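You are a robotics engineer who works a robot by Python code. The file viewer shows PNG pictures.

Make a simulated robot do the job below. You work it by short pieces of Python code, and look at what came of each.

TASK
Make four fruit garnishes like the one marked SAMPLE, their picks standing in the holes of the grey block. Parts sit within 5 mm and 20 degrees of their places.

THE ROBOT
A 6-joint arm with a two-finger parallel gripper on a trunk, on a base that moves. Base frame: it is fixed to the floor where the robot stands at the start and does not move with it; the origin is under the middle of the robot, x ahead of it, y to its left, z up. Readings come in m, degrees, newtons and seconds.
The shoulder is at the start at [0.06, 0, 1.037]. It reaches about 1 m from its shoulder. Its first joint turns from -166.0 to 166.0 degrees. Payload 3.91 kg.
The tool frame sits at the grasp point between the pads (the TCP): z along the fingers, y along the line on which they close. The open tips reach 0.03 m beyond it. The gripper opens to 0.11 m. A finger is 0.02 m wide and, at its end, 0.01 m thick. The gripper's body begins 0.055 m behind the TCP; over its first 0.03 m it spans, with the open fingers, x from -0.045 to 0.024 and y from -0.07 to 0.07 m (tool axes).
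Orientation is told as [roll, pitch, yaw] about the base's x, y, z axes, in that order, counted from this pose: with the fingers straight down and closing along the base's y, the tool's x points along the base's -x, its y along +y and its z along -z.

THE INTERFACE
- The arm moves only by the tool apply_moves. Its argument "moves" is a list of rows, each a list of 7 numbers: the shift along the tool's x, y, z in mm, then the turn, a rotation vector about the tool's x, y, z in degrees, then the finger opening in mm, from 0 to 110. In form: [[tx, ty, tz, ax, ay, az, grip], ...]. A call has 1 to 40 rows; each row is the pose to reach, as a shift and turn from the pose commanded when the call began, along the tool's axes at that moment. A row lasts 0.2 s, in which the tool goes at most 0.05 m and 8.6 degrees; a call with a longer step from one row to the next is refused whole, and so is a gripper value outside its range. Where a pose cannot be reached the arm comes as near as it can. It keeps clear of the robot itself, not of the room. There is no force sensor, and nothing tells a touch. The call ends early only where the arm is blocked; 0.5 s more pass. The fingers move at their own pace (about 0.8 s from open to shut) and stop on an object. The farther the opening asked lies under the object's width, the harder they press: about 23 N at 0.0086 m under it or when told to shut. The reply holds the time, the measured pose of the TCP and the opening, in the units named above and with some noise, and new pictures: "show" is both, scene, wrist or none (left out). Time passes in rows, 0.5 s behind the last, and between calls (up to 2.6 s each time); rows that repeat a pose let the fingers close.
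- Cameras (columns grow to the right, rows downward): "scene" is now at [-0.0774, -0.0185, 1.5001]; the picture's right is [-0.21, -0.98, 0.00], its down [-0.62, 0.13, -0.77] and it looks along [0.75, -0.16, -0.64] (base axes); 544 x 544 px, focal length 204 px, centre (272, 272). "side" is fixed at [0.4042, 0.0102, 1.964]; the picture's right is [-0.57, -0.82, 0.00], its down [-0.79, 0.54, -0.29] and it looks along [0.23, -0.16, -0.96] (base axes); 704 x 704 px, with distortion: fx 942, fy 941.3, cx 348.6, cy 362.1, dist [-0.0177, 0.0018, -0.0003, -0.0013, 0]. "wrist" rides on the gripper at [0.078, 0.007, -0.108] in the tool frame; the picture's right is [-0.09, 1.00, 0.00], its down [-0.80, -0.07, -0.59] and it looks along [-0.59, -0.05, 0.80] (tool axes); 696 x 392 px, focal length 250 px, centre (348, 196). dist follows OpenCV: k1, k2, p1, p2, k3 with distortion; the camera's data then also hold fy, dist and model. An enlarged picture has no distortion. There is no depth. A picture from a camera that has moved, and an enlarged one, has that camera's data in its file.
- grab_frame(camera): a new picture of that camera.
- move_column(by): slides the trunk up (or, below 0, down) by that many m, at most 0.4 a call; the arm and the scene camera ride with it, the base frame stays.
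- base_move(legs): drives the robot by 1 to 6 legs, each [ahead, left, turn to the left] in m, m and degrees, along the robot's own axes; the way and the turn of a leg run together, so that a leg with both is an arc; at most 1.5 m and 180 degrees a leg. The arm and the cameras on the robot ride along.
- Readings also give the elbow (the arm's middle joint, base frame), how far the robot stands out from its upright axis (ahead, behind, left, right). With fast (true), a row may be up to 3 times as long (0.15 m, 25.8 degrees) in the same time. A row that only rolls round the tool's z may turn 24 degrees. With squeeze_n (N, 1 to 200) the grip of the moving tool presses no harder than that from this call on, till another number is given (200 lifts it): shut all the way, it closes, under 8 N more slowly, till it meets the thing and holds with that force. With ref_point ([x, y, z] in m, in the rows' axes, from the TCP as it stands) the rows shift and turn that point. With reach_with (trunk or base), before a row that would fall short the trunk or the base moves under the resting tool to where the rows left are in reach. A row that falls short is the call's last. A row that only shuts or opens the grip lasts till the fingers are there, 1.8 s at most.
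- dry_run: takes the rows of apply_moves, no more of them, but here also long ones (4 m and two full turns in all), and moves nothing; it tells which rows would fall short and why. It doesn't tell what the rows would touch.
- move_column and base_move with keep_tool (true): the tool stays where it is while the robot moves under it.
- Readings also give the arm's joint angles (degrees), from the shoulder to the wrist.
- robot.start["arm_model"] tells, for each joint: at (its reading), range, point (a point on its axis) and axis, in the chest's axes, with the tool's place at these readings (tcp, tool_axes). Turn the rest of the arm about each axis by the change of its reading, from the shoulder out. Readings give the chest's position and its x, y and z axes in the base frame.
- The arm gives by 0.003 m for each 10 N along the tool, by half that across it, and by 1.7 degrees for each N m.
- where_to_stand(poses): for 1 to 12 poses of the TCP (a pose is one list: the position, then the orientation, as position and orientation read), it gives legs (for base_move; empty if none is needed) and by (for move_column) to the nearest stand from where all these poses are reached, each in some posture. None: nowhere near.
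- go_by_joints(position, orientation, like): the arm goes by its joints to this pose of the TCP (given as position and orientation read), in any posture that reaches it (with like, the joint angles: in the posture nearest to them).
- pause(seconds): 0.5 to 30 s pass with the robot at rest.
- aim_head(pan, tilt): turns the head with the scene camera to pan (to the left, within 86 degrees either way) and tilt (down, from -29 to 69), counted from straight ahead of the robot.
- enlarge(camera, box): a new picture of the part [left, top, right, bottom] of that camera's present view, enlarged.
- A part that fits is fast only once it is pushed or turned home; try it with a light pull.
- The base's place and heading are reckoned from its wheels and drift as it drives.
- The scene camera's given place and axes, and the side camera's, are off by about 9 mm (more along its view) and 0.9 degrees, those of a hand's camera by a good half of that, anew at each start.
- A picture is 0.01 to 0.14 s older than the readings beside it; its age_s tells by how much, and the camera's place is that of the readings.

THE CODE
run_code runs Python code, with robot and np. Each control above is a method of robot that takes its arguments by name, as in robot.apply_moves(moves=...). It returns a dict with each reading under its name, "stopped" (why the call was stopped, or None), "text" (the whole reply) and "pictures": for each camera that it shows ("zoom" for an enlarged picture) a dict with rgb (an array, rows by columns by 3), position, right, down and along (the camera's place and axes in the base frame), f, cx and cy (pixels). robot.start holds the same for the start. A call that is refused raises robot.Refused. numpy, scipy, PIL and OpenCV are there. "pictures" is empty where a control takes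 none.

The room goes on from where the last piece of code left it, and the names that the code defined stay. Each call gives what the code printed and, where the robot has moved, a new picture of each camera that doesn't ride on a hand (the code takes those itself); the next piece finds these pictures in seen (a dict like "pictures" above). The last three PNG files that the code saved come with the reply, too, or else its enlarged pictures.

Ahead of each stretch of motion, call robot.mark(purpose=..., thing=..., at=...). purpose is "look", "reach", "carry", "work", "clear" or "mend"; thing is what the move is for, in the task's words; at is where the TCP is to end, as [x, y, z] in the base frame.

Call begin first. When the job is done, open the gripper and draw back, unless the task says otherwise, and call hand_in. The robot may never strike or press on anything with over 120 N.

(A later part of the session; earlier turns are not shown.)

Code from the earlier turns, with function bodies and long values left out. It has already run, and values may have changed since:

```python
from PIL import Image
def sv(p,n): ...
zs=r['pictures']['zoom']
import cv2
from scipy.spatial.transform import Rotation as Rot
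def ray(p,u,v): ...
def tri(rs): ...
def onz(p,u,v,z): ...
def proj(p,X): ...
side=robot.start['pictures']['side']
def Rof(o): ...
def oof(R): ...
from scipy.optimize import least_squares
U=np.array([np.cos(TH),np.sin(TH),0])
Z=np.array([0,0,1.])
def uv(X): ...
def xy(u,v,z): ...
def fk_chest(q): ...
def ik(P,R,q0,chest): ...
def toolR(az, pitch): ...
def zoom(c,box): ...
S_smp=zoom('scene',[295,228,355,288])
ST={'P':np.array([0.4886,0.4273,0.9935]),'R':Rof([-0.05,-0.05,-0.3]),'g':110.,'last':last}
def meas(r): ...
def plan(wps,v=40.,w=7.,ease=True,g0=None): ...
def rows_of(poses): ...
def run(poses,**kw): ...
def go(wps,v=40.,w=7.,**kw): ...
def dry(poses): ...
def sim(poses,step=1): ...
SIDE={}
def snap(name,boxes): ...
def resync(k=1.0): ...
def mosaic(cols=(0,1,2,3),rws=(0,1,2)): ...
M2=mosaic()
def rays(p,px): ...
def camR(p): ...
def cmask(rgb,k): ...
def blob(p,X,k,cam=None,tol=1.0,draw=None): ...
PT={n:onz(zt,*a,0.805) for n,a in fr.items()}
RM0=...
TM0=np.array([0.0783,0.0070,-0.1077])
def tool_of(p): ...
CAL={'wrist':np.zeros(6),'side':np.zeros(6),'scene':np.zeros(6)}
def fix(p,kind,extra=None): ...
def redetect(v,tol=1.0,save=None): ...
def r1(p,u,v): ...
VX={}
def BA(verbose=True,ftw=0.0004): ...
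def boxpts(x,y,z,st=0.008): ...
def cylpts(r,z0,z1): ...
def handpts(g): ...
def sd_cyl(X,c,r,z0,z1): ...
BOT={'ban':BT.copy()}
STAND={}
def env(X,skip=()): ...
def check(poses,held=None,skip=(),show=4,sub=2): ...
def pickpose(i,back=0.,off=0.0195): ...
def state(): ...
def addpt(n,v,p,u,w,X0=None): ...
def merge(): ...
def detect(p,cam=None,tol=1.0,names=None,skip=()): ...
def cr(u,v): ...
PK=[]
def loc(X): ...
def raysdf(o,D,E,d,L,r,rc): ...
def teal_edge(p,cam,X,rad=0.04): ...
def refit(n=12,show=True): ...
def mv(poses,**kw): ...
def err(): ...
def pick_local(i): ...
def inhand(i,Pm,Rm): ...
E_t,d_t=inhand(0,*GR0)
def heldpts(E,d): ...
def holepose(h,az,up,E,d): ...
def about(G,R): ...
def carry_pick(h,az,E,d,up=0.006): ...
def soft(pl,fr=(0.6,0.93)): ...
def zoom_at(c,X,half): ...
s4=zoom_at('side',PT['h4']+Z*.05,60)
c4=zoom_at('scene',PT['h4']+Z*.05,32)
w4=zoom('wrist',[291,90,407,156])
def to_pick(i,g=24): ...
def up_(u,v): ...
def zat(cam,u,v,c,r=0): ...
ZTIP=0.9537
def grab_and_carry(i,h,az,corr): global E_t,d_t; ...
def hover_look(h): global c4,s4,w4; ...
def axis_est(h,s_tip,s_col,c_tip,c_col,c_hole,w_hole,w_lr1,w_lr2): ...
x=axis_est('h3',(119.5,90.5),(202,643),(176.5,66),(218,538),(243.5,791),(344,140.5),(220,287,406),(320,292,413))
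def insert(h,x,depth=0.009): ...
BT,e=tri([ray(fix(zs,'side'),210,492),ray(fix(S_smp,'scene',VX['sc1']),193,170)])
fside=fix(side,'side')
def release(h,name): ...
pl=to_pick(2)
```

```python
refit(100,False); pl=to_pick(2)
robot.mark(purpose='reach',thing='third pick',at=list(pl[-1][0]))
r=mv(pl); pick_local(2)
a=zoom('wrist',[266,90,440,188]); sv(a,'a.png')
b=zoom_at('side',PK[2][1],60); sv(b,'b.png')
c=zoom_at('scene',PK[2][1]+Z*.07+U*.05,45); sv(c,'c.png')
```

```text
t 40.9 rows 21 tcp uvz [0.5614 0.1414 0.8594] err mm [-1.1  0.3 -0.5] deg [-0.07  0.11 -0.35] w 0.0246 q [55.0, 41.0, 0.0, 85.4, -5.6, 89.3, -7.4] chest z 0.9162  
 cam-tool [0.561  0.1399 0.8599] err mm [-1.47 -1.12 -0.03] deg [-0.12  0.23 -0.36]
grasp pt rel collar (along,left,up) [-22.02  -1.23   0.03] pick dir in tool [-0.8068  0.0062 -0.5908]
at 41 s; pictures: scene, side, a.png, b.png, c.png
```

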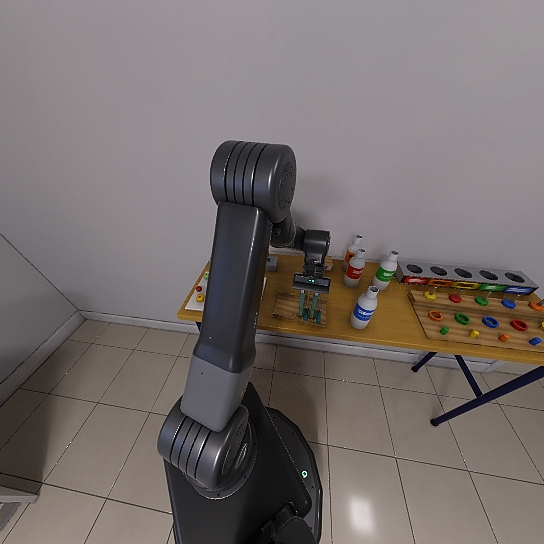

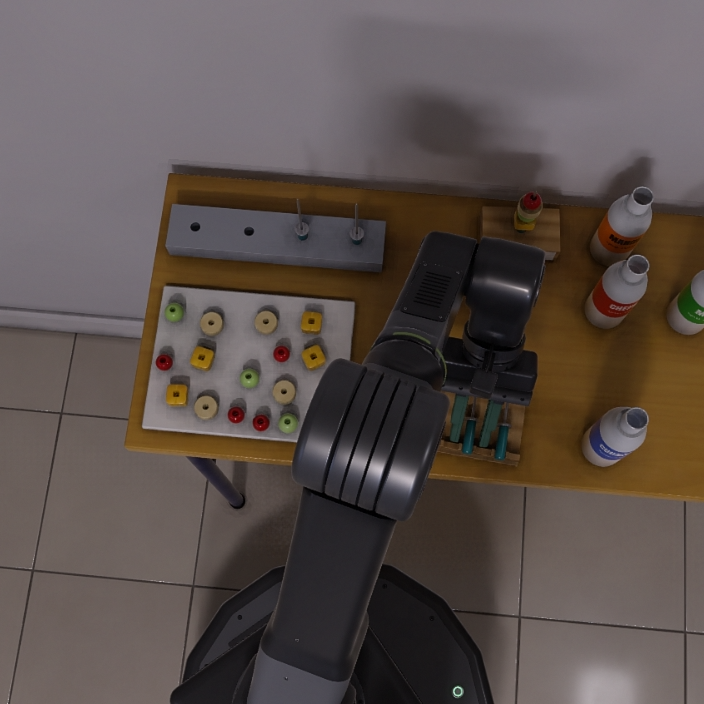

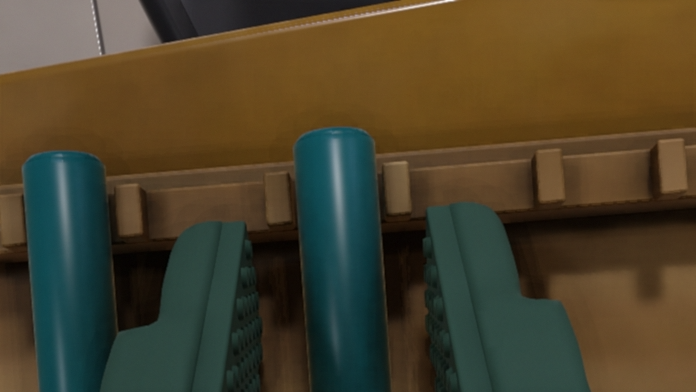

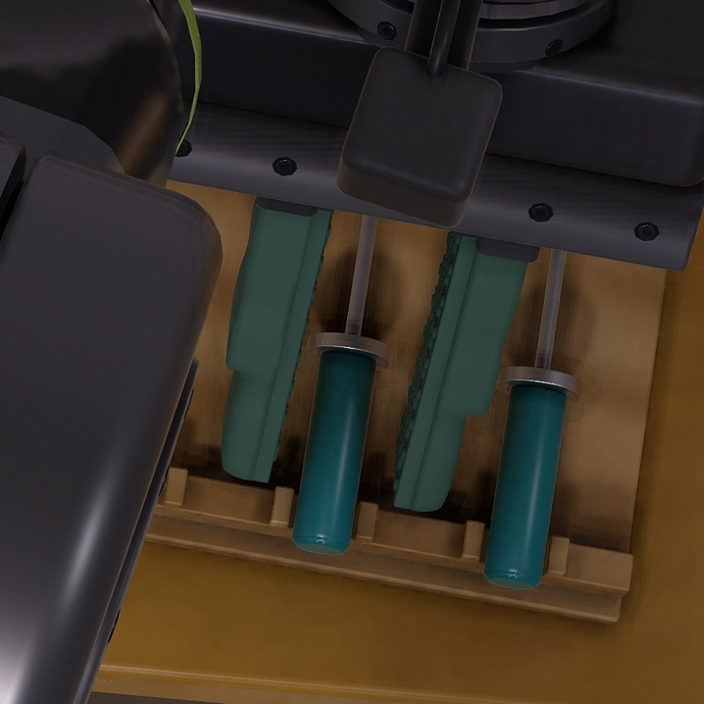

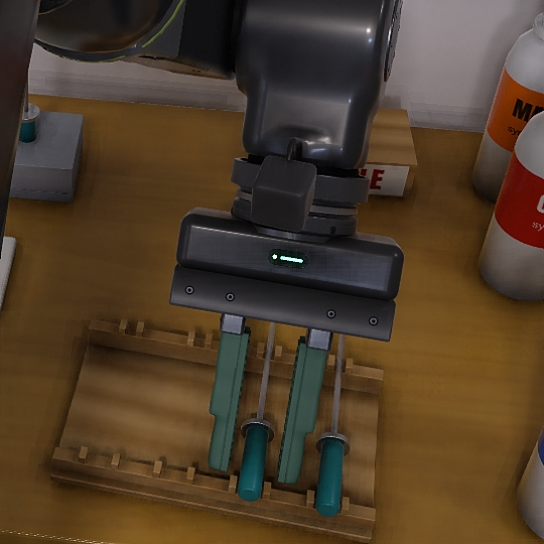

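```python
g_,pl=grab_and_carry(2,'h2',-75,np.zeros(3)); print(E_t,d_t)
r=mv(g_[1:]); print(r['width'])
assert 0.009<r['width']<0.0125
robot.mark(purpose='carry',thing='third pick',at=list(pl[-1][0]-Z*.016))
r=mv(pl)
def hover_look(h):
    global w4,s4,c4,SO,CO
    w4=zoom('wrist',[291,90,407,156]); s4=zoom_at('side',PT[h]+Z*.05,60); c4=zoom_at('scene',PT[h]+Z*.05,32)
    sv(w4,'a.png')
    Image.fromarray(s4['rgb'][140:420,280:430]).resize((450,840),Image.BICUBIC).save('b.png')
    Image.fromarray(np.clip(c4['rgb'][95:375,200:350]*1.5,0,255).astype(np.uint8)).resize((450,840),Image.BICUBIC).save('c.png')
    for nm,p,k,o in (('s',s4,'side',[280,140]),('c',c4,'scene',[200,95])):
        q=fix(p,k); E=PT[h]+Z*.006
        print(nm,'ideal: hole',((proj(q,PT[h])-o)*3).round(1),'collar top',((proj(q,E+Z*.0452)-o)*3).round(1),'tip',((proj(q,E+Z*.1284)-o)*3).round(1))
hover_look('h2')
```

```text
clear: [(('held', 'block'), 6.0, 19), (('held', 'table'), 12.8, 0), (('fing', 'table'), 12.8, 0), (('fing', 'block'), 17.5, 19), (('body', 'ban'), 20.4, 0), (('cam', 'g1'), 25.3, 19)]
q end [ 12.  40.   0. 100. -82.  47. 128.] max step [ 6.3  4.6  0.   2.3 11.9  6.4 12.5] min|j6| 45.0
[0.0177 0.     0.039 ] [-0.809   0.     -0.5878]
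t 42.3 rows 1 tcp uvz [0.5623 0.1399 0.8597] err mm [-0.2 -1.1 -0.2] deg [ 0.09  0.09 -0.27] w 0.0108 q [55.0, 41.1, 0.0, 85.2, -5.6, 89.4, -7.6] chest z 0.9162  
 cam-tool [0.5625 0.1399 0.8586] err mm [-0.03 -1.16 -1.25] deg [ 0.04  0.22 -0.09]
0.0108
t 46.7 rows 20 tcp uvz [0.7756 0.4506 0.8914] err mm [-0.7  0.6 -0.6] deg [-0.01 -0.12 -0.02] w 0.0107 q [11.4, 40.1, 0.0, 99.6, -82.0, 47.0, 128.0] chest z 0.9176  
 cam-tool [0.775  0.4515 0.8918] err mm [-1.29  1.53 -0.2 ] deg [-0.02 -0.01  0.  ]
s ideal: hole [287.8 924.3] collar top [206.3 621.5] tip [58.2 71.1]
c ideal: hole [261.2 776.5] collar top [222.2 519.3] tip [151.3  52.5]
at 47 s; pictures: scene, side, a.png, b.png, c.png
```

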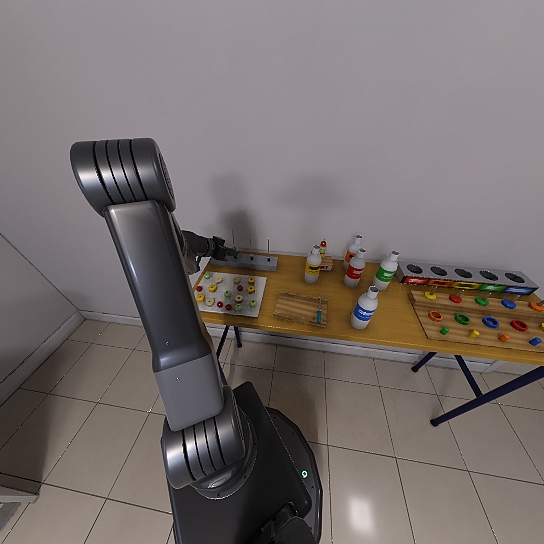

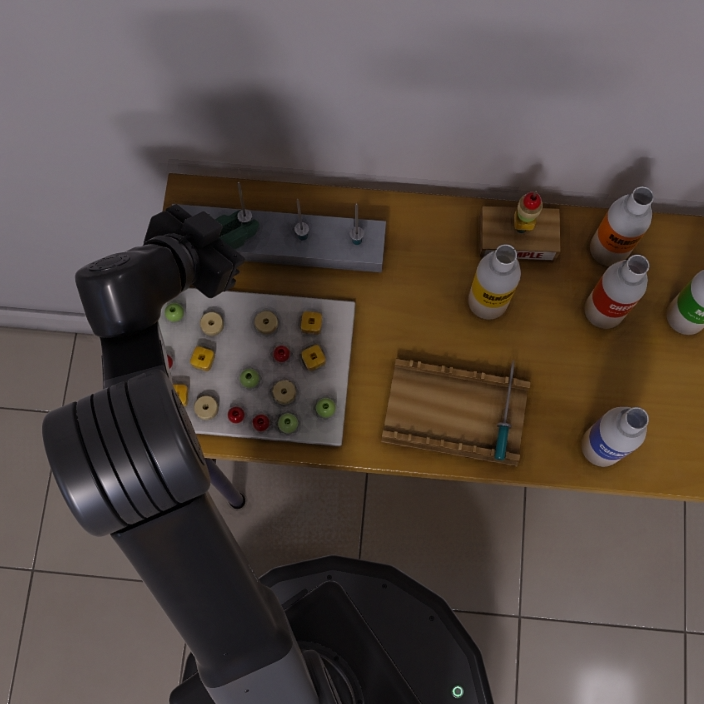

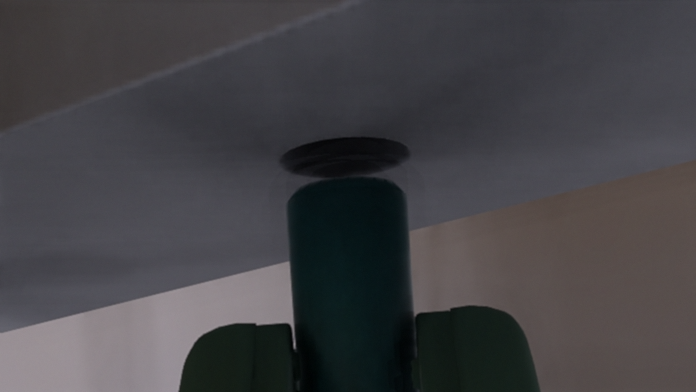

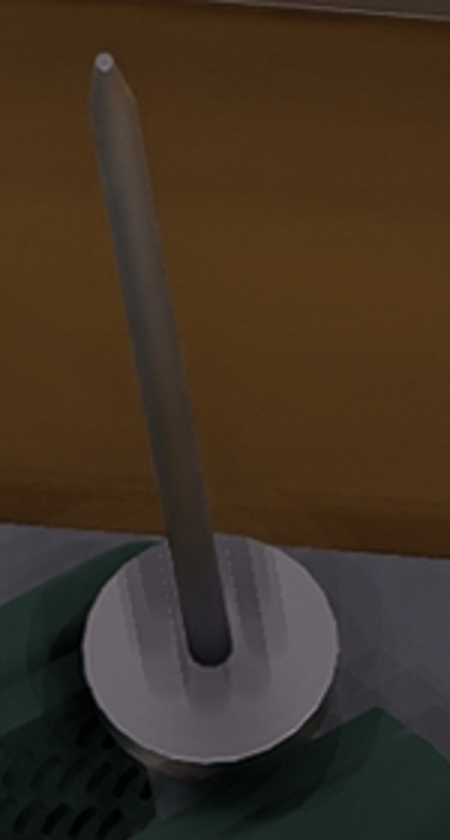

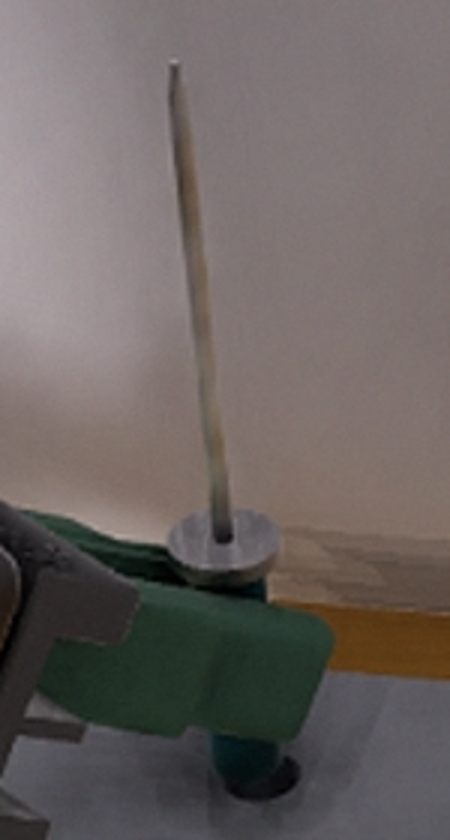

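```python
x=axis_est('h2',(104,62),(211.5,648),(174,62),(223,539.5),(262,778),(345,157.5),(215,288,408),(320,293,413))
print(np.asarray(c4['rgb']).shape)
Image.fromarray(np.clip(c4['rgb'][300:380,245:325]*1.8,0,255).astype(np.uint8)).resize((720,720),Image.BICUBIC).save('c.png')
```

```text
end offset u,v,gap [-2.16  1.36  2.96] tilt deg [ 2.07 -1.65] res [-0.2  0.1 -0.9 -0.3  0.7  1.2  0.8 -0.4 -0.9  0.4]
(544, 544, 3)
at 47 s; pictures: c.png
```

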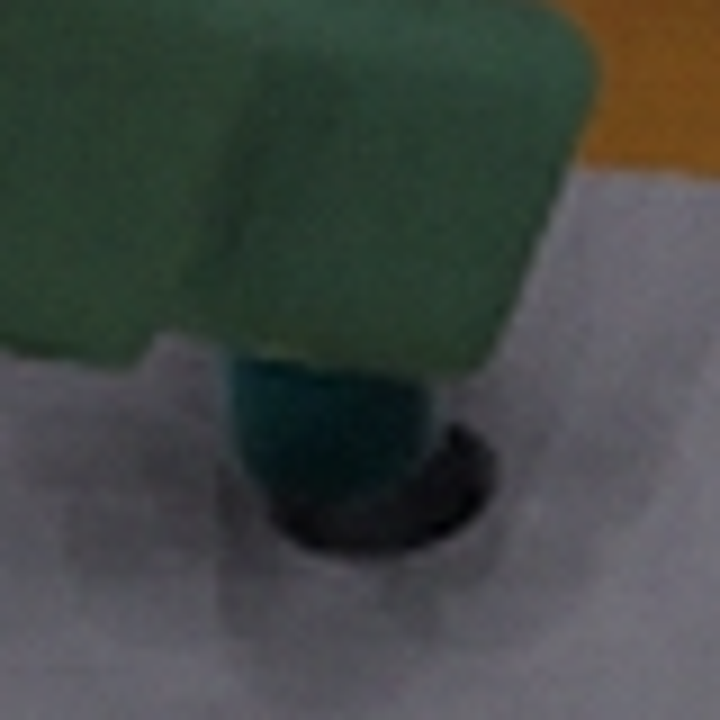

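```python
def insert_plan(h,x,depth=0.009,k=1.0):
    E=PT[h]+xy(*x[:3])/1000; rv=np.cross(Z+xy(x[3],x[4],0)/1000,Z)*k; Q=Rot.from_rotvec(rv).as_matrix()
    P=E+Q@(ST['P']-E)-xy(x[0],x[1],0)/1000; R=Q@ST['R']; gap=x[2]/1000
    return [(P-Z*a,R,0) for a in (0,max(0.0005,gap-.002),gap+.001,gap+.004,gap+depth-.002,gap+depth)]
pl=insert_plan('h2',x,0.009,0.6); check(pl,show=5)
```

```text
clear: [(('fing', 'block'), 5.6, 5), (('cam', 'g1'), 9.4, 5), (('cam', 'r1'), 21.0, 5), (('fing', 'table'), 31.3, 5), (('cam', 'b1'), 31.7, 5)]
q end [ 12.  42.   0. 100. -86.  48. 132.] max step [0.3 0.5 0.  0.4 2.5 0.8 2. ] min|j6| 47.0
at 47 s; pictures: none, as the robot has not moved
```

```python
def do_insert(h,pl,depth=0.009):
    r=mv(pl)
    w5=zoom('wrist',[291,90,407,156]); sv(w5,'a.png')
    c5=zoom_at('scene',PT[h]+Z*.05,32); sv(c5,'c.png'); print('tip expected',proj(fix(c5,'scene'),PT[h]+Z*(.1284-depth)))
do_insert('h2',pl)
```

```text
t 48.1 rows 6 tcp uvz [0.7777 0.4499 0.8807] err mm [0.1 0.7 1.2] deg [0.12 0.02 0.1 ] w 0.0107 q [11.7, 41.7, 0.0, 100.2, -85.8, 47.5, 131.9] chest z 0.9176  
 cam-tool [0.776  0.4494 0.8797] err mm [-1.59  0.1   0.21] deg [0.12 0.14 0.02]
tip expected [254.7437 142.2104]
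at 48 s; pictures: scene, side, a.png, c.png
```

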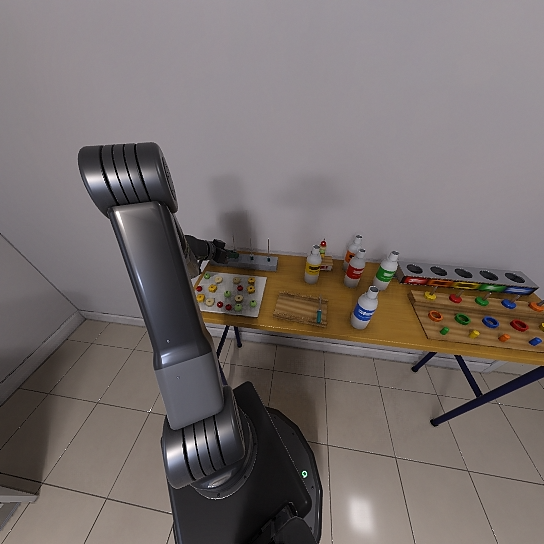

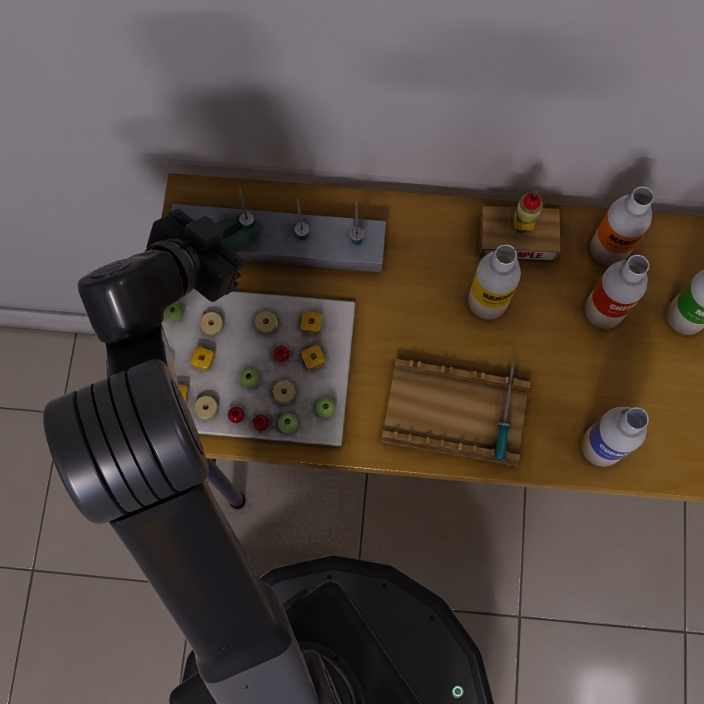

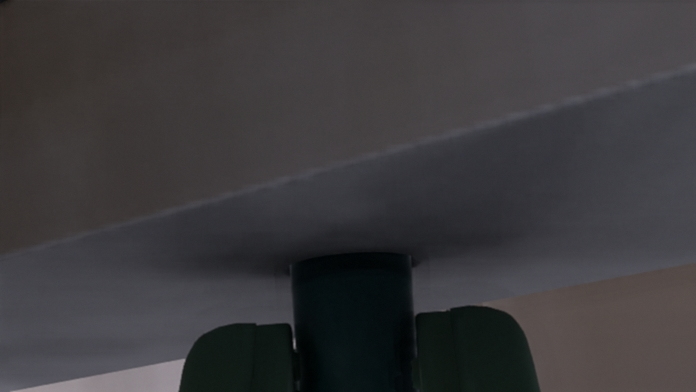

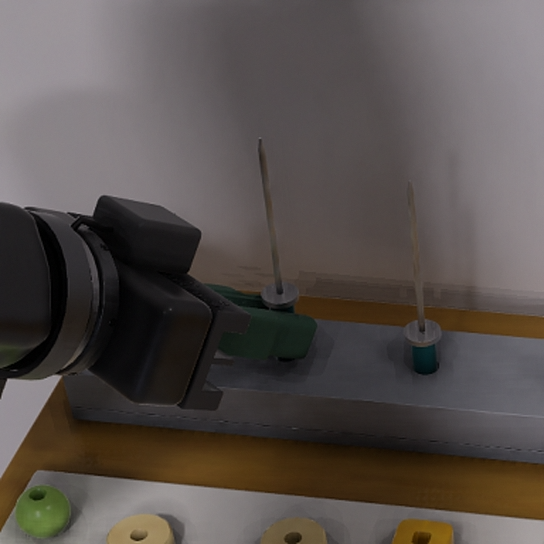

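```python
release('h2','third pick')
refit(100,False); OFF=0.0201
pl=to_pick(3); print(len(pl)); check(pl,show=7); dry(pl)
```

```text
t 48.9 rows 1 tcp uvz [0.7776 0.449  0.8795] err mm [-0.1 -0.2  0. ] deg [0.13 0.13 0.02] w 0.0277 q [11.7, 41.8, 0.0, 100.2, -85.8, 47.5, 131.9] chest z 0.9176  
 cam-tool [0.7773 0.4491 0.8791] err mm [-0.29 -0.17 -0.37] deg [ 0.04  0.19 -0.05]
tip seated at [258.9707 170.0498]
22
clear: [(('fing', 'table'), 6.7, 21), (('fing', 'pickh2'), 9.1, 0), (('fing', 'block'), 9.4, 0), (('cam', 'g1'), 13.5, 0), (('cam', 'r1'), 21.2, 0), (('body', 'blue'), 23.5, 21), (('body', 'ban'), 26.3, 21)]
q end [ 60.  42.   0.  83.  -8.  89. -11.] max step [ 6.3  4.5  0.   3.2 11.8  6.2 13.7] min|j6| 44.0
every row is in reach
at 49 s; pictures: scene, side, c.png
```

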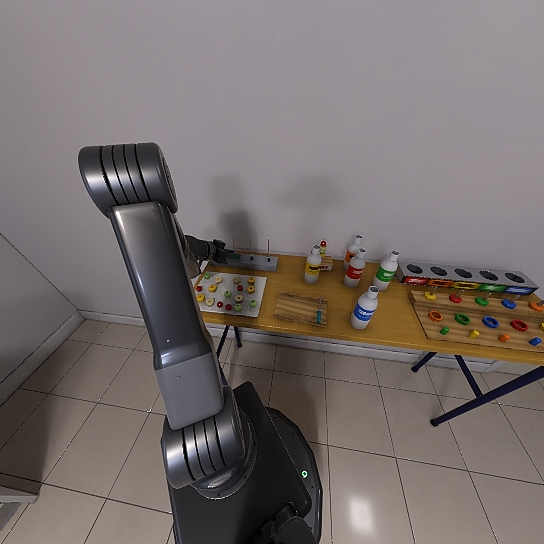

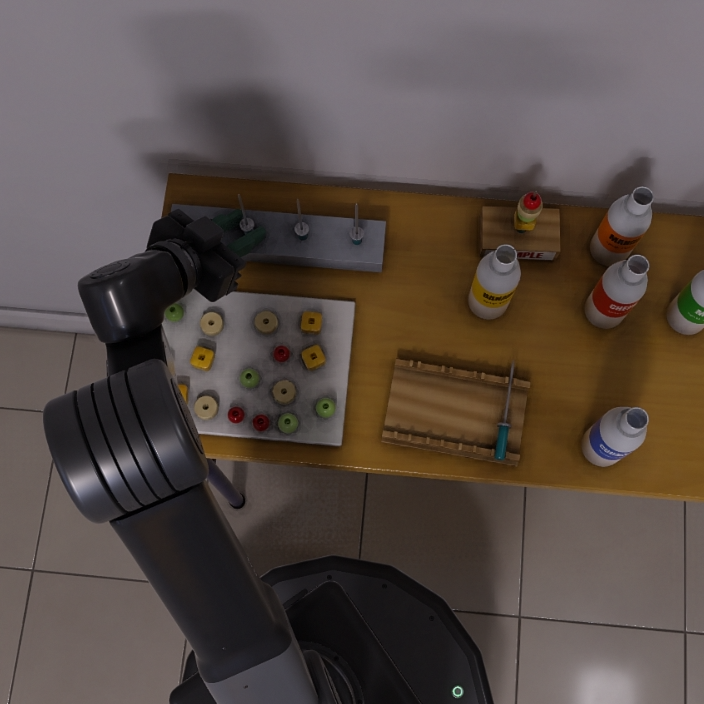

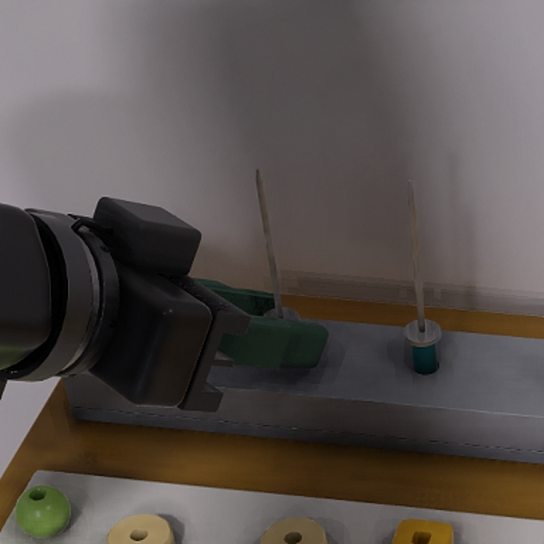

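```python
robot.mark(purpose='reach',thing='fourth pick',at=list(pl[-1][0]))
r=mv(pl); pick_local(3)
a=zoom('wrist',[266,90,440,188]); sv(a,'a.png')
b=zoom_at('side',PK[3][1],60); sv(b,'b.png')
SIDE['hC']=zoom('side',[215,165,335,285]); SIDE['hD']=zoom('side',[285,165,405,285]); sv(SIDE['hC'],'c.png')
```

```text
t 54.0 rows 22 tcp uvz [0.559  0.1004 0.859 ] err mm [ 0.1 -0.6 -0.9] deg [ 0.14 -0.22 -0.4 ] w 0.0238 q [59.4, 42.3, 0.0, 83.1, -8.0, 89.6, -11.2] chest z 0.9168  
 cam-tool [0.5608 0.1008 0.8594] err mm [ 1.96 -0.13 -0.47] deg [ 0.13 -0.16 -0.26]
grasp pt rel collar (along,left,up) [-18.08   0.2   -0.51] pick dir in tool [-0.8105  0.0045 -0.5857]
at 54 s; pictures: scene, side, a.png, b.png, c.png
```

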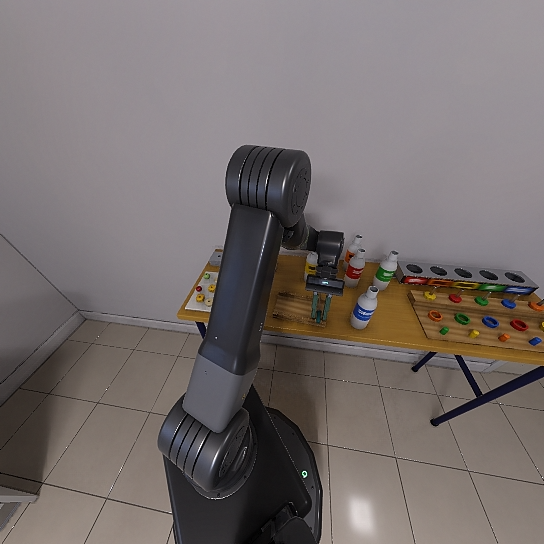

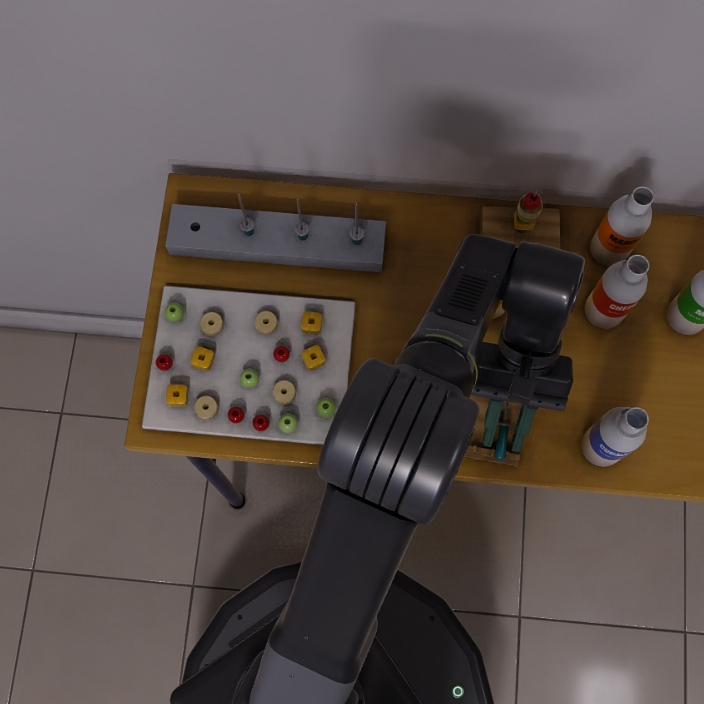

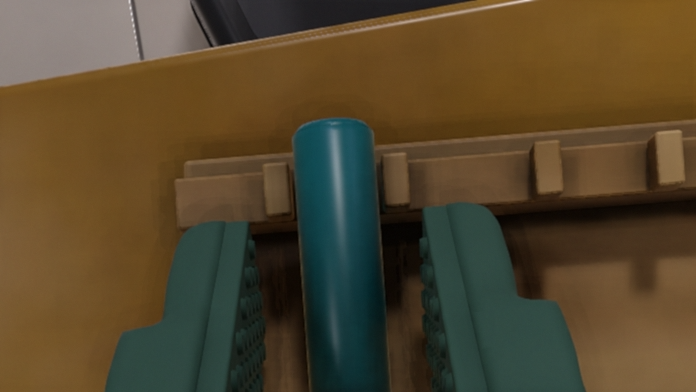

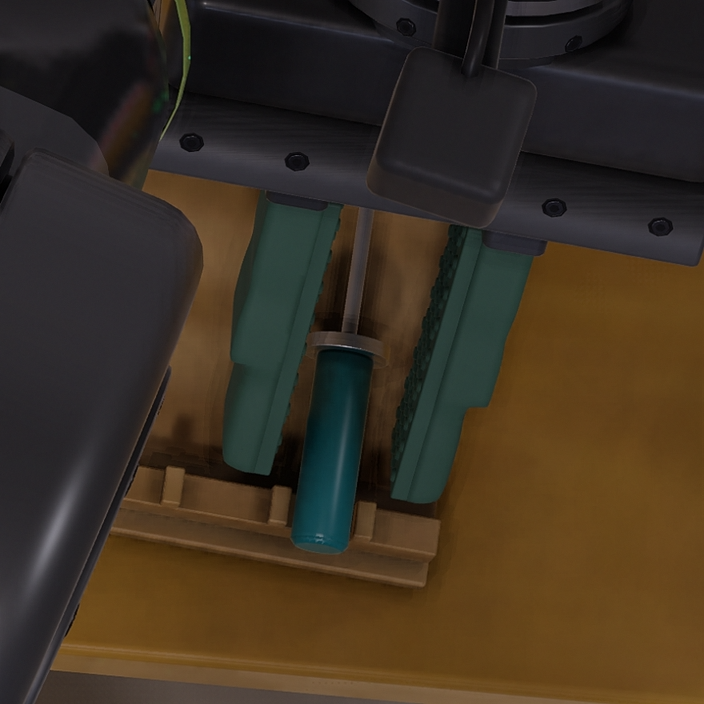

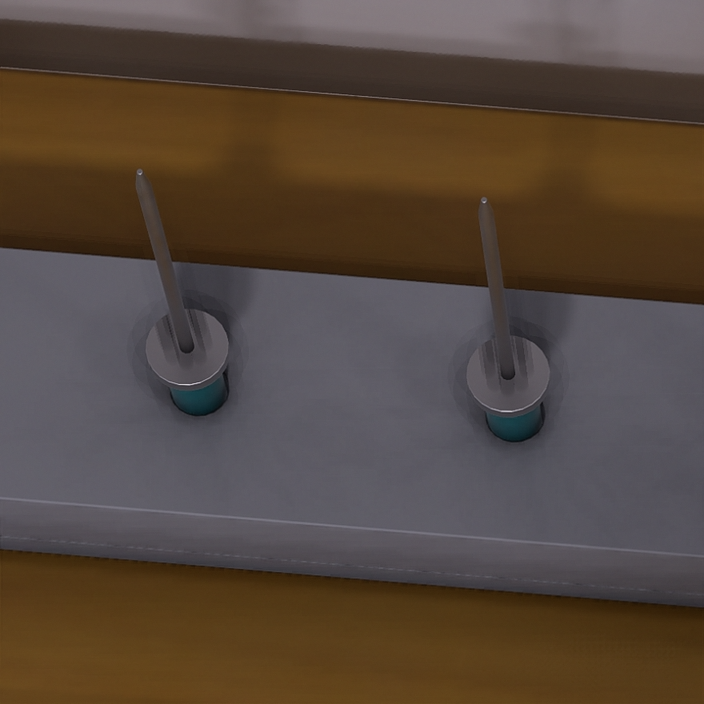

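```python
ST['Pm']=ST['P']+err()*0.5
g_,pl=grab_and_carry(3,'h1',-70,-PK[3][2]*.0007); print(E_t,d_t)
r=mv(g_); print(r['width'])
assert 0.009<r['width']<0.0125
robot.mark(purpose='carry',thing='fourth pick',at=list(pl[-1][0]-Z*.016))
r=mv(pl)
hover_look('h1')
```

```text
clear: [(('held', 'block'), 6.0, 22), (('fing', 'table'), 12.3, 0), (('held', 'table'), 12.3, 0), (('fing', 'block'), 18.3, 22), (('body', 'blue'), 23.4, 0), (('body', 'ban'), 29.8, 0)]
q end [  5.  42.   0.  95. -79.  48. 125.] max step [ 6.6  4.1  0.   2.5 10.1  5.3 10.4] min|j6| 47.0
[0.0183 0.     0.0394] [-0.809   0.     -0.5878]
t 55.1 rows 2 tcp uvz [0.5582 0.0998 0.86  ] err mm [ 0.  -1.2  0.1] deg [ 0.32 -0.03 -0.42] w 0.0095 q [59.4, 42.2, 0.0, 83.2, -8.0, 89.7, -11.3] chest z 0.9168  
 cam-tool [0.5579 0.1009 0.8603] err mm [-0.25 -0.19  0.43] deg [ 0.19  0.02 -0.3 ]
0.0095
t 59.8 rows 23 tcp uvz [0.7762 0.5186 0.893 ] err mm [-0.5  0.1  0.3] deg [-0.1  -0.17 -0.  ] w 0.0108 q [5.0, 42.0, 0.0, 95.5, -79.1, 48.2, 125.1] chest z 0.9167  
 cam-tool [0.775  0.5188 0.8945] err mm [-1.71  0.37  1.77] deg [ 0.02 -0.02  0.11]
s ideal: hole [327.1 934.5] collar top [206.3 629.3] tip [-13.3  74.7]
c ideal: hole [260.3 790.5] collar top [204.9 534.3] tip [104.3  69.6]
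at 60 s; pictures: scene, side, a.png, b.png, c.png
```

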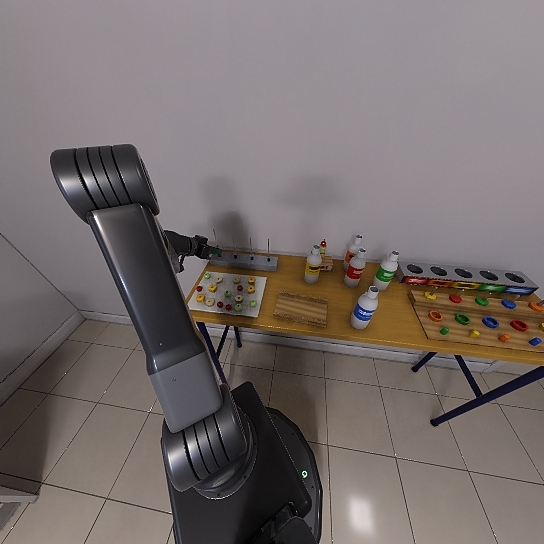

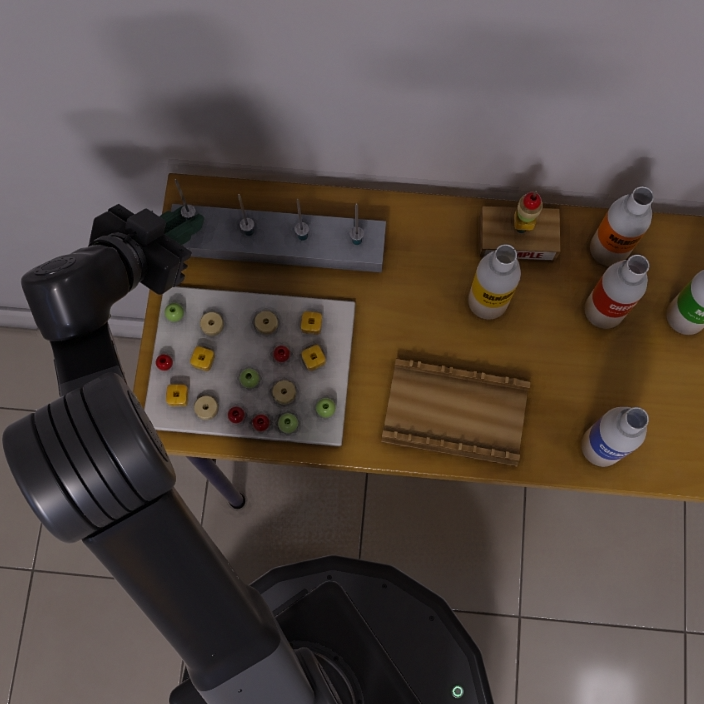

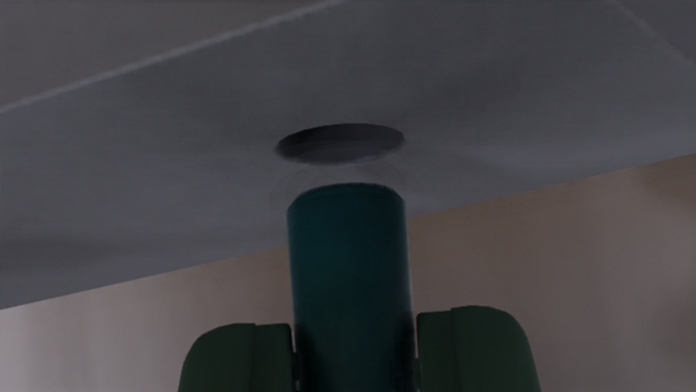

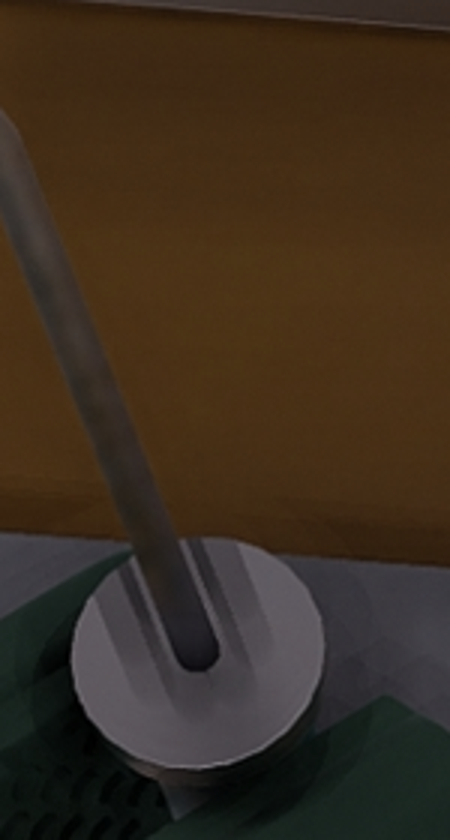

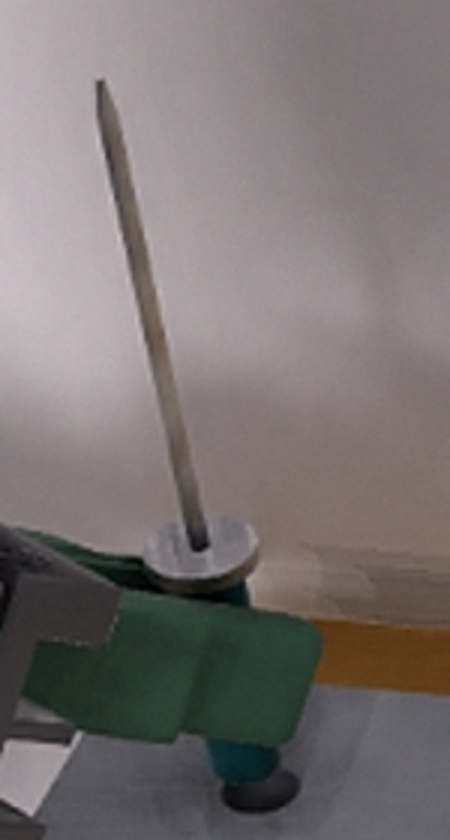

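```python
def bright_spot(p,c,m=12):
    x0,y0=int(c[0]-m),int(c[1]-m); g=cv2.GaussianBlur(p['rgb'][y0:y0+2*m,x0:x0+2*m,2].astype(float),(0,0),1.5)
    j,i=np.unravel_index(g.argmax(),g.shape); w=np.clip(g-(g.max()+np.median(g))/2,0,None); yy,xx=np.mgrid[:2*m,:2*m]; w=w*(np.hypot(xx-i,yy-j)<4.5)
    return np.array([(w*xx).sum()/w.sum()+x0+.5,(w*yy).sum()/w.sum()+y0+.5])
t=(bright_spot(s4,(274,170))-[280,140])*3; print(t)
x=axis_est('h1',t,(198.5,653),(100,80),(201.5,548),(260.5,791),(340,143.5),(215,288,406),(320,293,413))
pl=insert_plan('h1',x,0.009,0.0); check(pl,show=4)
```

```text
[-19.5404 100.0139]
end offset u,v,gap [-1.02  0.8   4.19] tilt deg [ 0.04 -0.07] res [-0.1 -0.1  0.  -0.2  0.3  1.3 -0.6 -0.4 -0.5  0.2]
clear: [(('fing', 'block'), 5.1, 5), (('fing', 'table'), 30.8, 5), (('cam', 'table'), 37.0, 5), (('cam', 'g1'), 44.1, 5)]
q end [  6.  43.   0.  96. -81.  48. 127.] max step [0.4 0.3 0.  0.1 0.4 0.1 0.5] min|j6| 48.0
at 60 s; pictures: none, as the robot has not moved
```

```python
do_insert('h1',pl)
```

```text
t 61.3 rows 6 tcp uvz [0.777  0.5176 0.8795] err mm [-0.7  0.  -0. ] deg [-0.05 -0.2   0.08] w 0.0108 q [5.5, 43.3, 0.0, 96.0, -81.2, 47.5, 127.5] chest z 0.9167  
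 cam-tool [0.7769 0.5172 0.8784] err mm [-0.79 -0.45 -1.07] deg [ 0.1  -0.06  0.14]
tip expected [241.4226 147.6995]
at 61 s; pictures: scene, side, a.png, c.png
```

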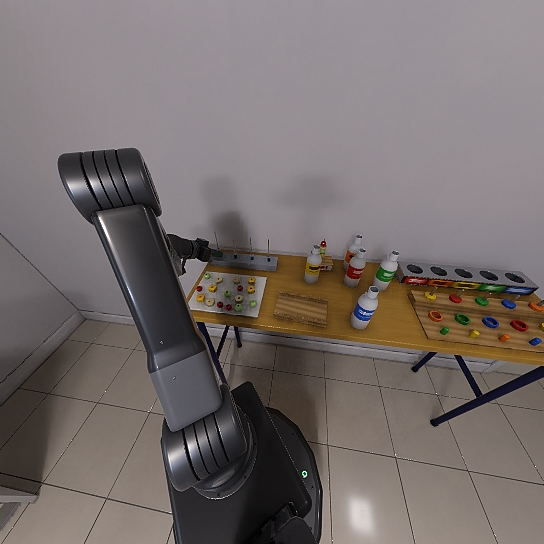

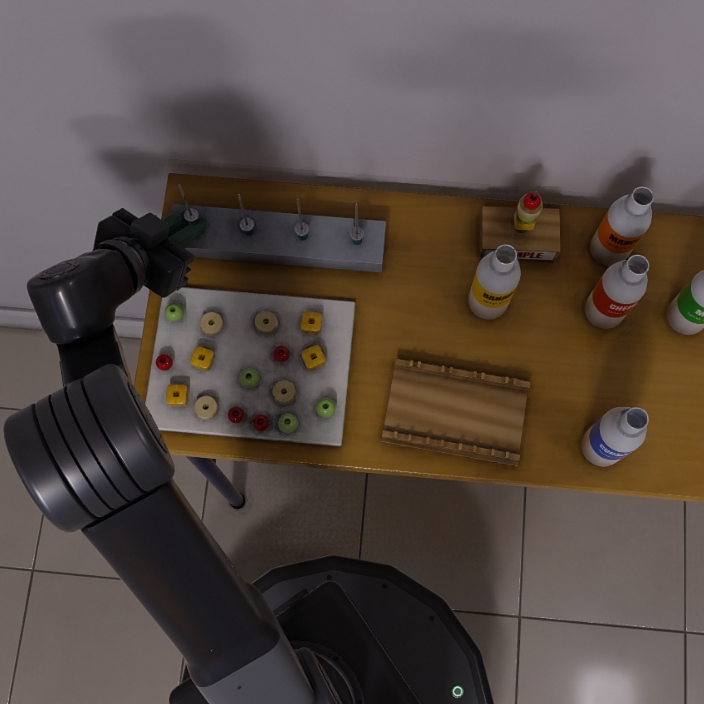

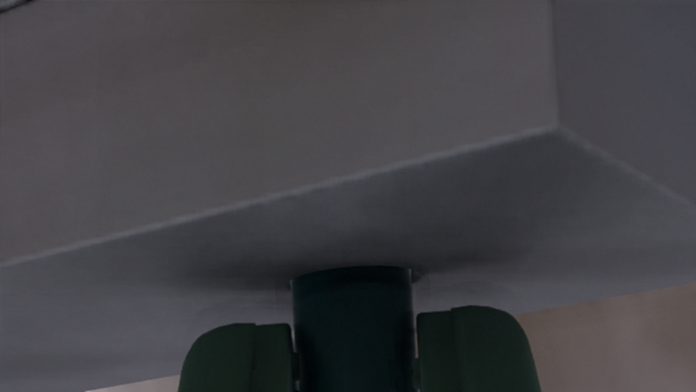

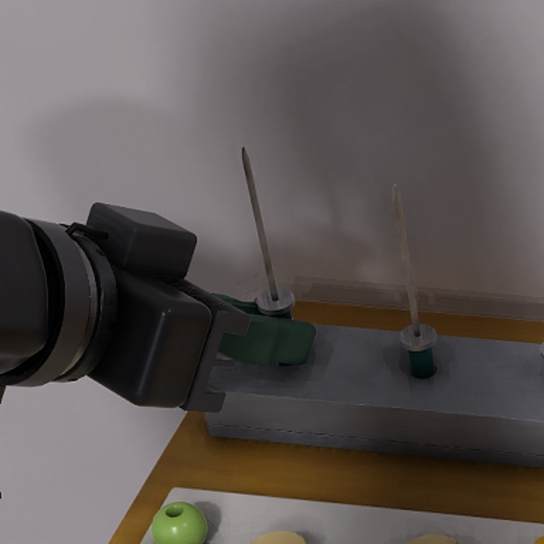

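```python
release('h1','fourth pick')
def cube_yaw(p,cam,X):
    c=proj(cam,X); m=int(.026*p['f']/((X-cam['position'])@cam['along'])); x0,y0=max(0,int(c[0]-m)),max(0,int(c[1]-m))
    mk=cmask(p['rgb'][y0:int(c[1]+m),x0:int(c[0]+m)],'y').astype(np.uint8); n,lab,st,ce=cv2.connectedComponentsWithStats(mk); i=lab[int(c[1])-y0+int(m*.3),int(c[0])-x0]
    ys,xs=np.nonzero(lab==i); H=cv2.convexHull(np.c_[xs,ys].astype(np.int32))[:,0]+[x0,y0]
    Q=np.array([uv(onz(cam,a+.5,b+.5,X[2])-X)[:2] for a,b in H])
    an=np.arange(-45,45,.25); w=[(np.ptp(Q@[np.cos(t),np.sin(t)]),np.ptp(Q@[-np.sin(t),np.cos(t)])) for t in np.radians(an)]
    w=np.array(w); j=(w[:,0]*w[:,1]).argmin()
    E=np.roll(Q,-1,0)-Q; L=np.linalg.norm(E,axis=1); th=np.arctan2(E[:,1],E[:,0]); wt=L*(np.cos(4*(th-np.radians(an[j])))>0.6)
    return np.degrees(np.angle((wt*np.exp(4j*th)).sum()))/4,an[j],w[j]*1000
YAW={}
for n,s in (('y1','tB'),('y3','tB'),('y2','tC'),('y4','tC')):
    a=cube_yaw(SIDE[s],fix(SIDE[s],'side'),PT[n]); b=cube_yaw(M2,fix(M2,'wrist',VX['W2']),PT[n]) if n in('y2','y3') else None; print(n,a,b); YAW[n]=a[0]
WID={'y':.0255,'g':.024,'b':.030,'r':.021}
def obst(n):
    c=uv(PT[n])[:2]; t=np.linspace(0,2*np.pi,48,endpoint=False); e=np.c_[np.cos(t),np.sin(t)]
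    if n[0]=='y':
        a=np.radians(YAW[n]); e=e/(np.abs(e)**6).sum(1)[:,None]**(1/6); e=e@np.array([[np.cos(a),np.sin(a)],[-np.sin(a),np.cos(a)]])
    return c+e*WID[n[0]]/2
def fclear(n,yaw,gone,extra=.009):
    a=np.radians(yaw); c=uv(PT[n])[:2]; w=(WID[n[0]]+extra)/2; best=(9,'')
    for m in PT:
        if m[0] in WID and m!=n and m not in gone:
            Q=obst(m)-c; x=np.abs(Q@[np.cos(a),np.sin(a)])-.01; y=np.abs(Q@[-np.sin(a),np.cos(a)])-(w+.011)
            dd=(np.hypot(np.maximum(x,0),np.maximum(y,0))+np.minimum(np.maximum(x,y),0)).min(); best=min(best,(dd,m))
    return round(float(best[0])*1000,1),best[1]
for n in ('y1','y2','y3','y4'): print(n,[(round(YAW[n]+k),fclear(n,YAW[n]+k,set())) for k in(-90,0,90)])
gone={'y1','y2','y3','y4'}
for k in 'gbr':
    for i in '1234': print(k+i,[fclear(k+i,a,gone)[0] for a in range(-90,91,15)])
    gone|={k+i for i in '1234'}
```

```text
t 62.1 rows 1 tcp uvz [0.7768 0.5177 0.8797] err mm [-0.9  0.   0.2] deg [0.1  0.06 0.08] w 0.0277 q [5.4, 43.3, 0.0, 95.9, -81.0, 47.5, 127.4] chest z 0.9167  
 cam-tool [0.7768 0.5172 0.8787] err mm [-0.94 -0.45 -0.76] deg [ 0.08 -0.    0.13]
tip seated at [246.9195 175.3536]
y1 (np.float64(-1.1562957506714662), np.float64(-2.0), array([29.5791, 26.1372])) None
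y3 (np.float64(30.05513371241867), np.float64(30.25), array([29.491 , 26.3432])) (np.float64(31.532690795216542), np.float64(31.0), array([29.0538, 26.1893]))
y2 (np.float64(-13.842944717509257), np.float64(-13.75), array([28.3323, 28.4822])) (np.float64(-14.372774236631788), np.float64(-13.5), array([25.9104, 34.3343]))
y4 (np.float64(4.903023856605168), np.float64(3.25), array([28.4975, 27.6441])) None
y1 [(-91, (1.9, 'y3')), (-1, (14.2, 'b2')), (89, (1.9, 'y3'))]
y2 [(-104, (4.3, 'b1')), (-14, (8.1, 'r1')), (76, (4.3, 'b1'))]
y3 [(-60, (3.5, 'y1')), (30, (2.9, 'r2')), (120, (3.5, 'y1'))]
y4 [(-85, (6.1, 'r1')), (5, (-3.1, 'b4')), (95, (6.1, 'r1'))]
g1 [23.9, 19.5, 12.8, 7.5, 5.8, 7.4, 6.4, 6.3, 10.4, 17.0, 22.6, 24.9, 23.9]
g2 [9.4, 9.9, 7.9, 3.3, 3.0, 4.1, 2.7, 4.0, 9.4, 10.3, 9.2, 10.7, 9.4]
g3 [-2.6, -1.8, -2.5, -0.6, -1.9, -4.7, -4.5, -4.9, -3.1, 2.0, 2.7, -1.8, -2.6]
g4 [22.2, 21.9, 15.7, 11.9, 12.0, 13.1, 9.0, 9.1, 10.2, 8.5, 10.2, 15.5, 22.2]
b1 [39.8, 43.3, 38.0, 30.5, 24.8, 22.2, 23.5, 22.9, 22.5, 26.1, 32.5, 35.7, 39.8]
b2 [6.7, 4.9, 6.3, 4.8, 6.7, 13.2, 20.5, 22.9, 22.5, 25.2, 20.4, 13.1, 6.7]
b3 [7.4, 7.8, 6.6, 10.3, 17.4, 24.2, 21.0, 13.5, 7.4, 5.9, 7.3, 5.8, 7.4]
b4 [18.0, 14.8, 9.2, 1.7, -2.3, -2.0, -2.5, -1.3, 5.0, 11.8, 16.5, 18.5, 18.0]
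r1 [83.6, 79.1, 76.7, 76.8, 78.2, 76.6, 77.1, 80.1, 85.0, 91.3, 94.2, 89.7, 83.6]
r2 [53.7, 53.2, 55.3, 59.8, 65.8, 70.6, 65.2, 60.3, 57.5, 54.2, 53.1, 54.6, 53.7]
r3 [11.2, 8.1, 3.1, -2.2, -4.5, -3.9, -4.5, -2.8, 1.9, 7.3, 10.7, 12.1, 11.2]
r4 [11.2, 8.1, 3.1, -2.2, -4.5, -3.9, -4.5, -2.8, 1.9, 7.3, 10.7, 12.1, 11.2]
at 62 s; pictures: scene, side, c.png
```

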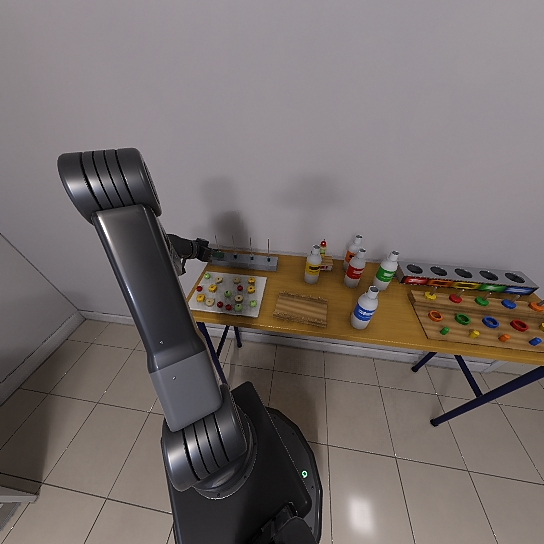

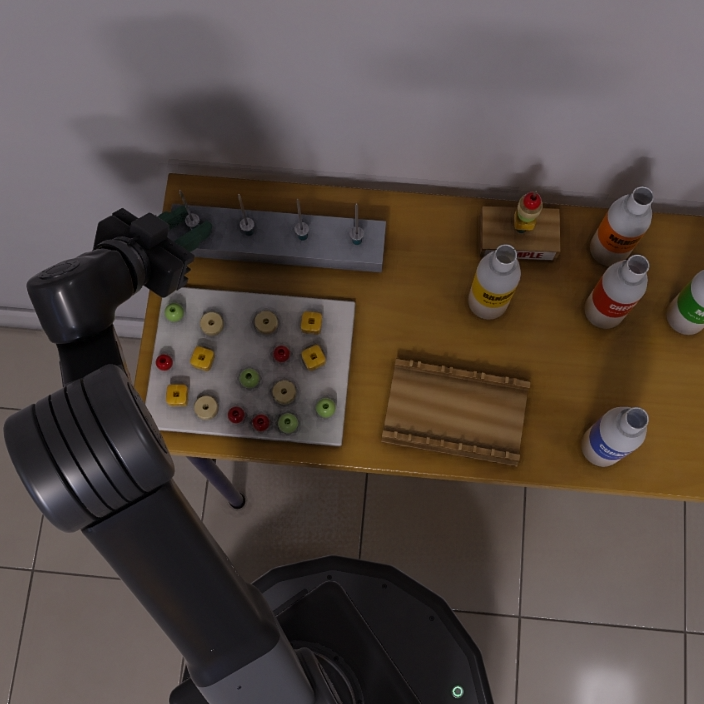

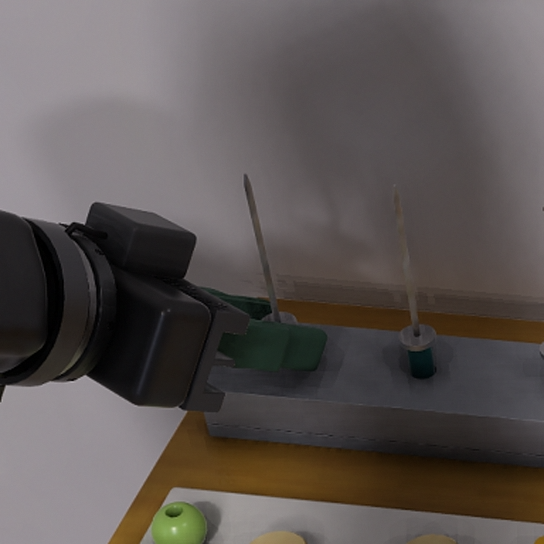

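```python
TIP={}
def tip_now(h,show=True):
    z=zoom_at('side',STAND[h][0],60); q=fix(z,'side'); c=proj(q,np.r_[PT[h][:2],ZTIP]); t=bright_spot(z,c,26); X=onz(q,*t,ZTIP)
    if show: print(h,'tip rel hole',(uv(X-PT[h])*1000).round(2)[:2],'px',t.round(1))
    return X,z
ims=[]
for h in('h1','h2','h3','h4'):
    TIP[h],z=tip_now(h); ims.append(z['rgb'][300:640,270:450])
Image.fromarray(np.hstack(ims)).save('a.png')
import itertools,functools
FR=[k+i for k in 'ygbr' for i in '1234']
yaws={n:([YAW[n]+k for k in(-90,0,90)] if n[0]=='y' else list(range(-60,61,15))) for n in FR}
PC={(n,a,m):fclear(n,a,set(FR)-{m})[0] for n in FR for a in yaws[n] for m in FR if m!=n}
def bestyaw(n,gone):
    o=[]
    for a in yaws[n]:
        c=min([PC[n,a,m] for m in FR if m!=n and m not in gone]+[99]); o.append((abs(a)*.5+max(0,8-c)**2*4,a,c))
    return min(o)
HO=['h1','h2','h3','h4']
@functools.lru_cache(None)
def dp(gone):
    k=len(gone)
    if k==16: return 0,()
    h=HO[k//4]; hp=HO[max(k-1,0)//4]; o=[]
    for n in FR:
        if n[0]=='ygbr'[k%4] and n not in gone:
            c,a,cl=bestyaw(n,gone); t,seq=dp(gone|{n})
            o.append((c+t+150*(np.linalg.norm((PT[n]-PT[h])[:2])+np.linalg.norm((PT[n]-PT[hp])[:2])),((n,h,round(float(a),1),cl),)+seq))
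    return min(o)
SEQ=dp(frozenset())[1]
for s in SEQ: print(s)
print(TM0+RM0@CAL['wrist'][:3])
```

```text
h1 tip rel hole [0.29 0.29] px [348.5 349.4]
h2 tip rel hole [-0.06  0.31] px [351.  355.3]
h3 tip rel hole [-0.21  0.33] px [349.2 353.7]
h4 tip rel hole [-0.21  0.31] px [349.3 352.1]
('y2', 'h1', -13.8, 8.1)
('g1', 'h1', -15.0, 7.4)
('b4', 'h1', 45.0, 9.2)
('r1', 'h1', 0.0, 17.8)
('y4', 'h2', 4.9, 37.9)
('g2', 'h2', 30.0, 9.4)
('b1', 'h2', 0.0, 23.5)
('r4', 'h2', 60.0, 6.1)
('y1', 'h3', -1.2, 14.2)
('g3', 'h3', 0.0, 9.0)
('b2', 'h3', 0.0, 20.5)
('r3', 'h3', 0.0, 23.6)
('y3', 'h4', -59.9, 13.9)
('g4', 'h4', 0.0, 11.5)
('b3', 'h4', 0.0, 27.9)
('r2', 'h4', 0.0, 99)
[ 0.0729  0.0037 -0.103 ]
at 62 s; pictures: a.png
```

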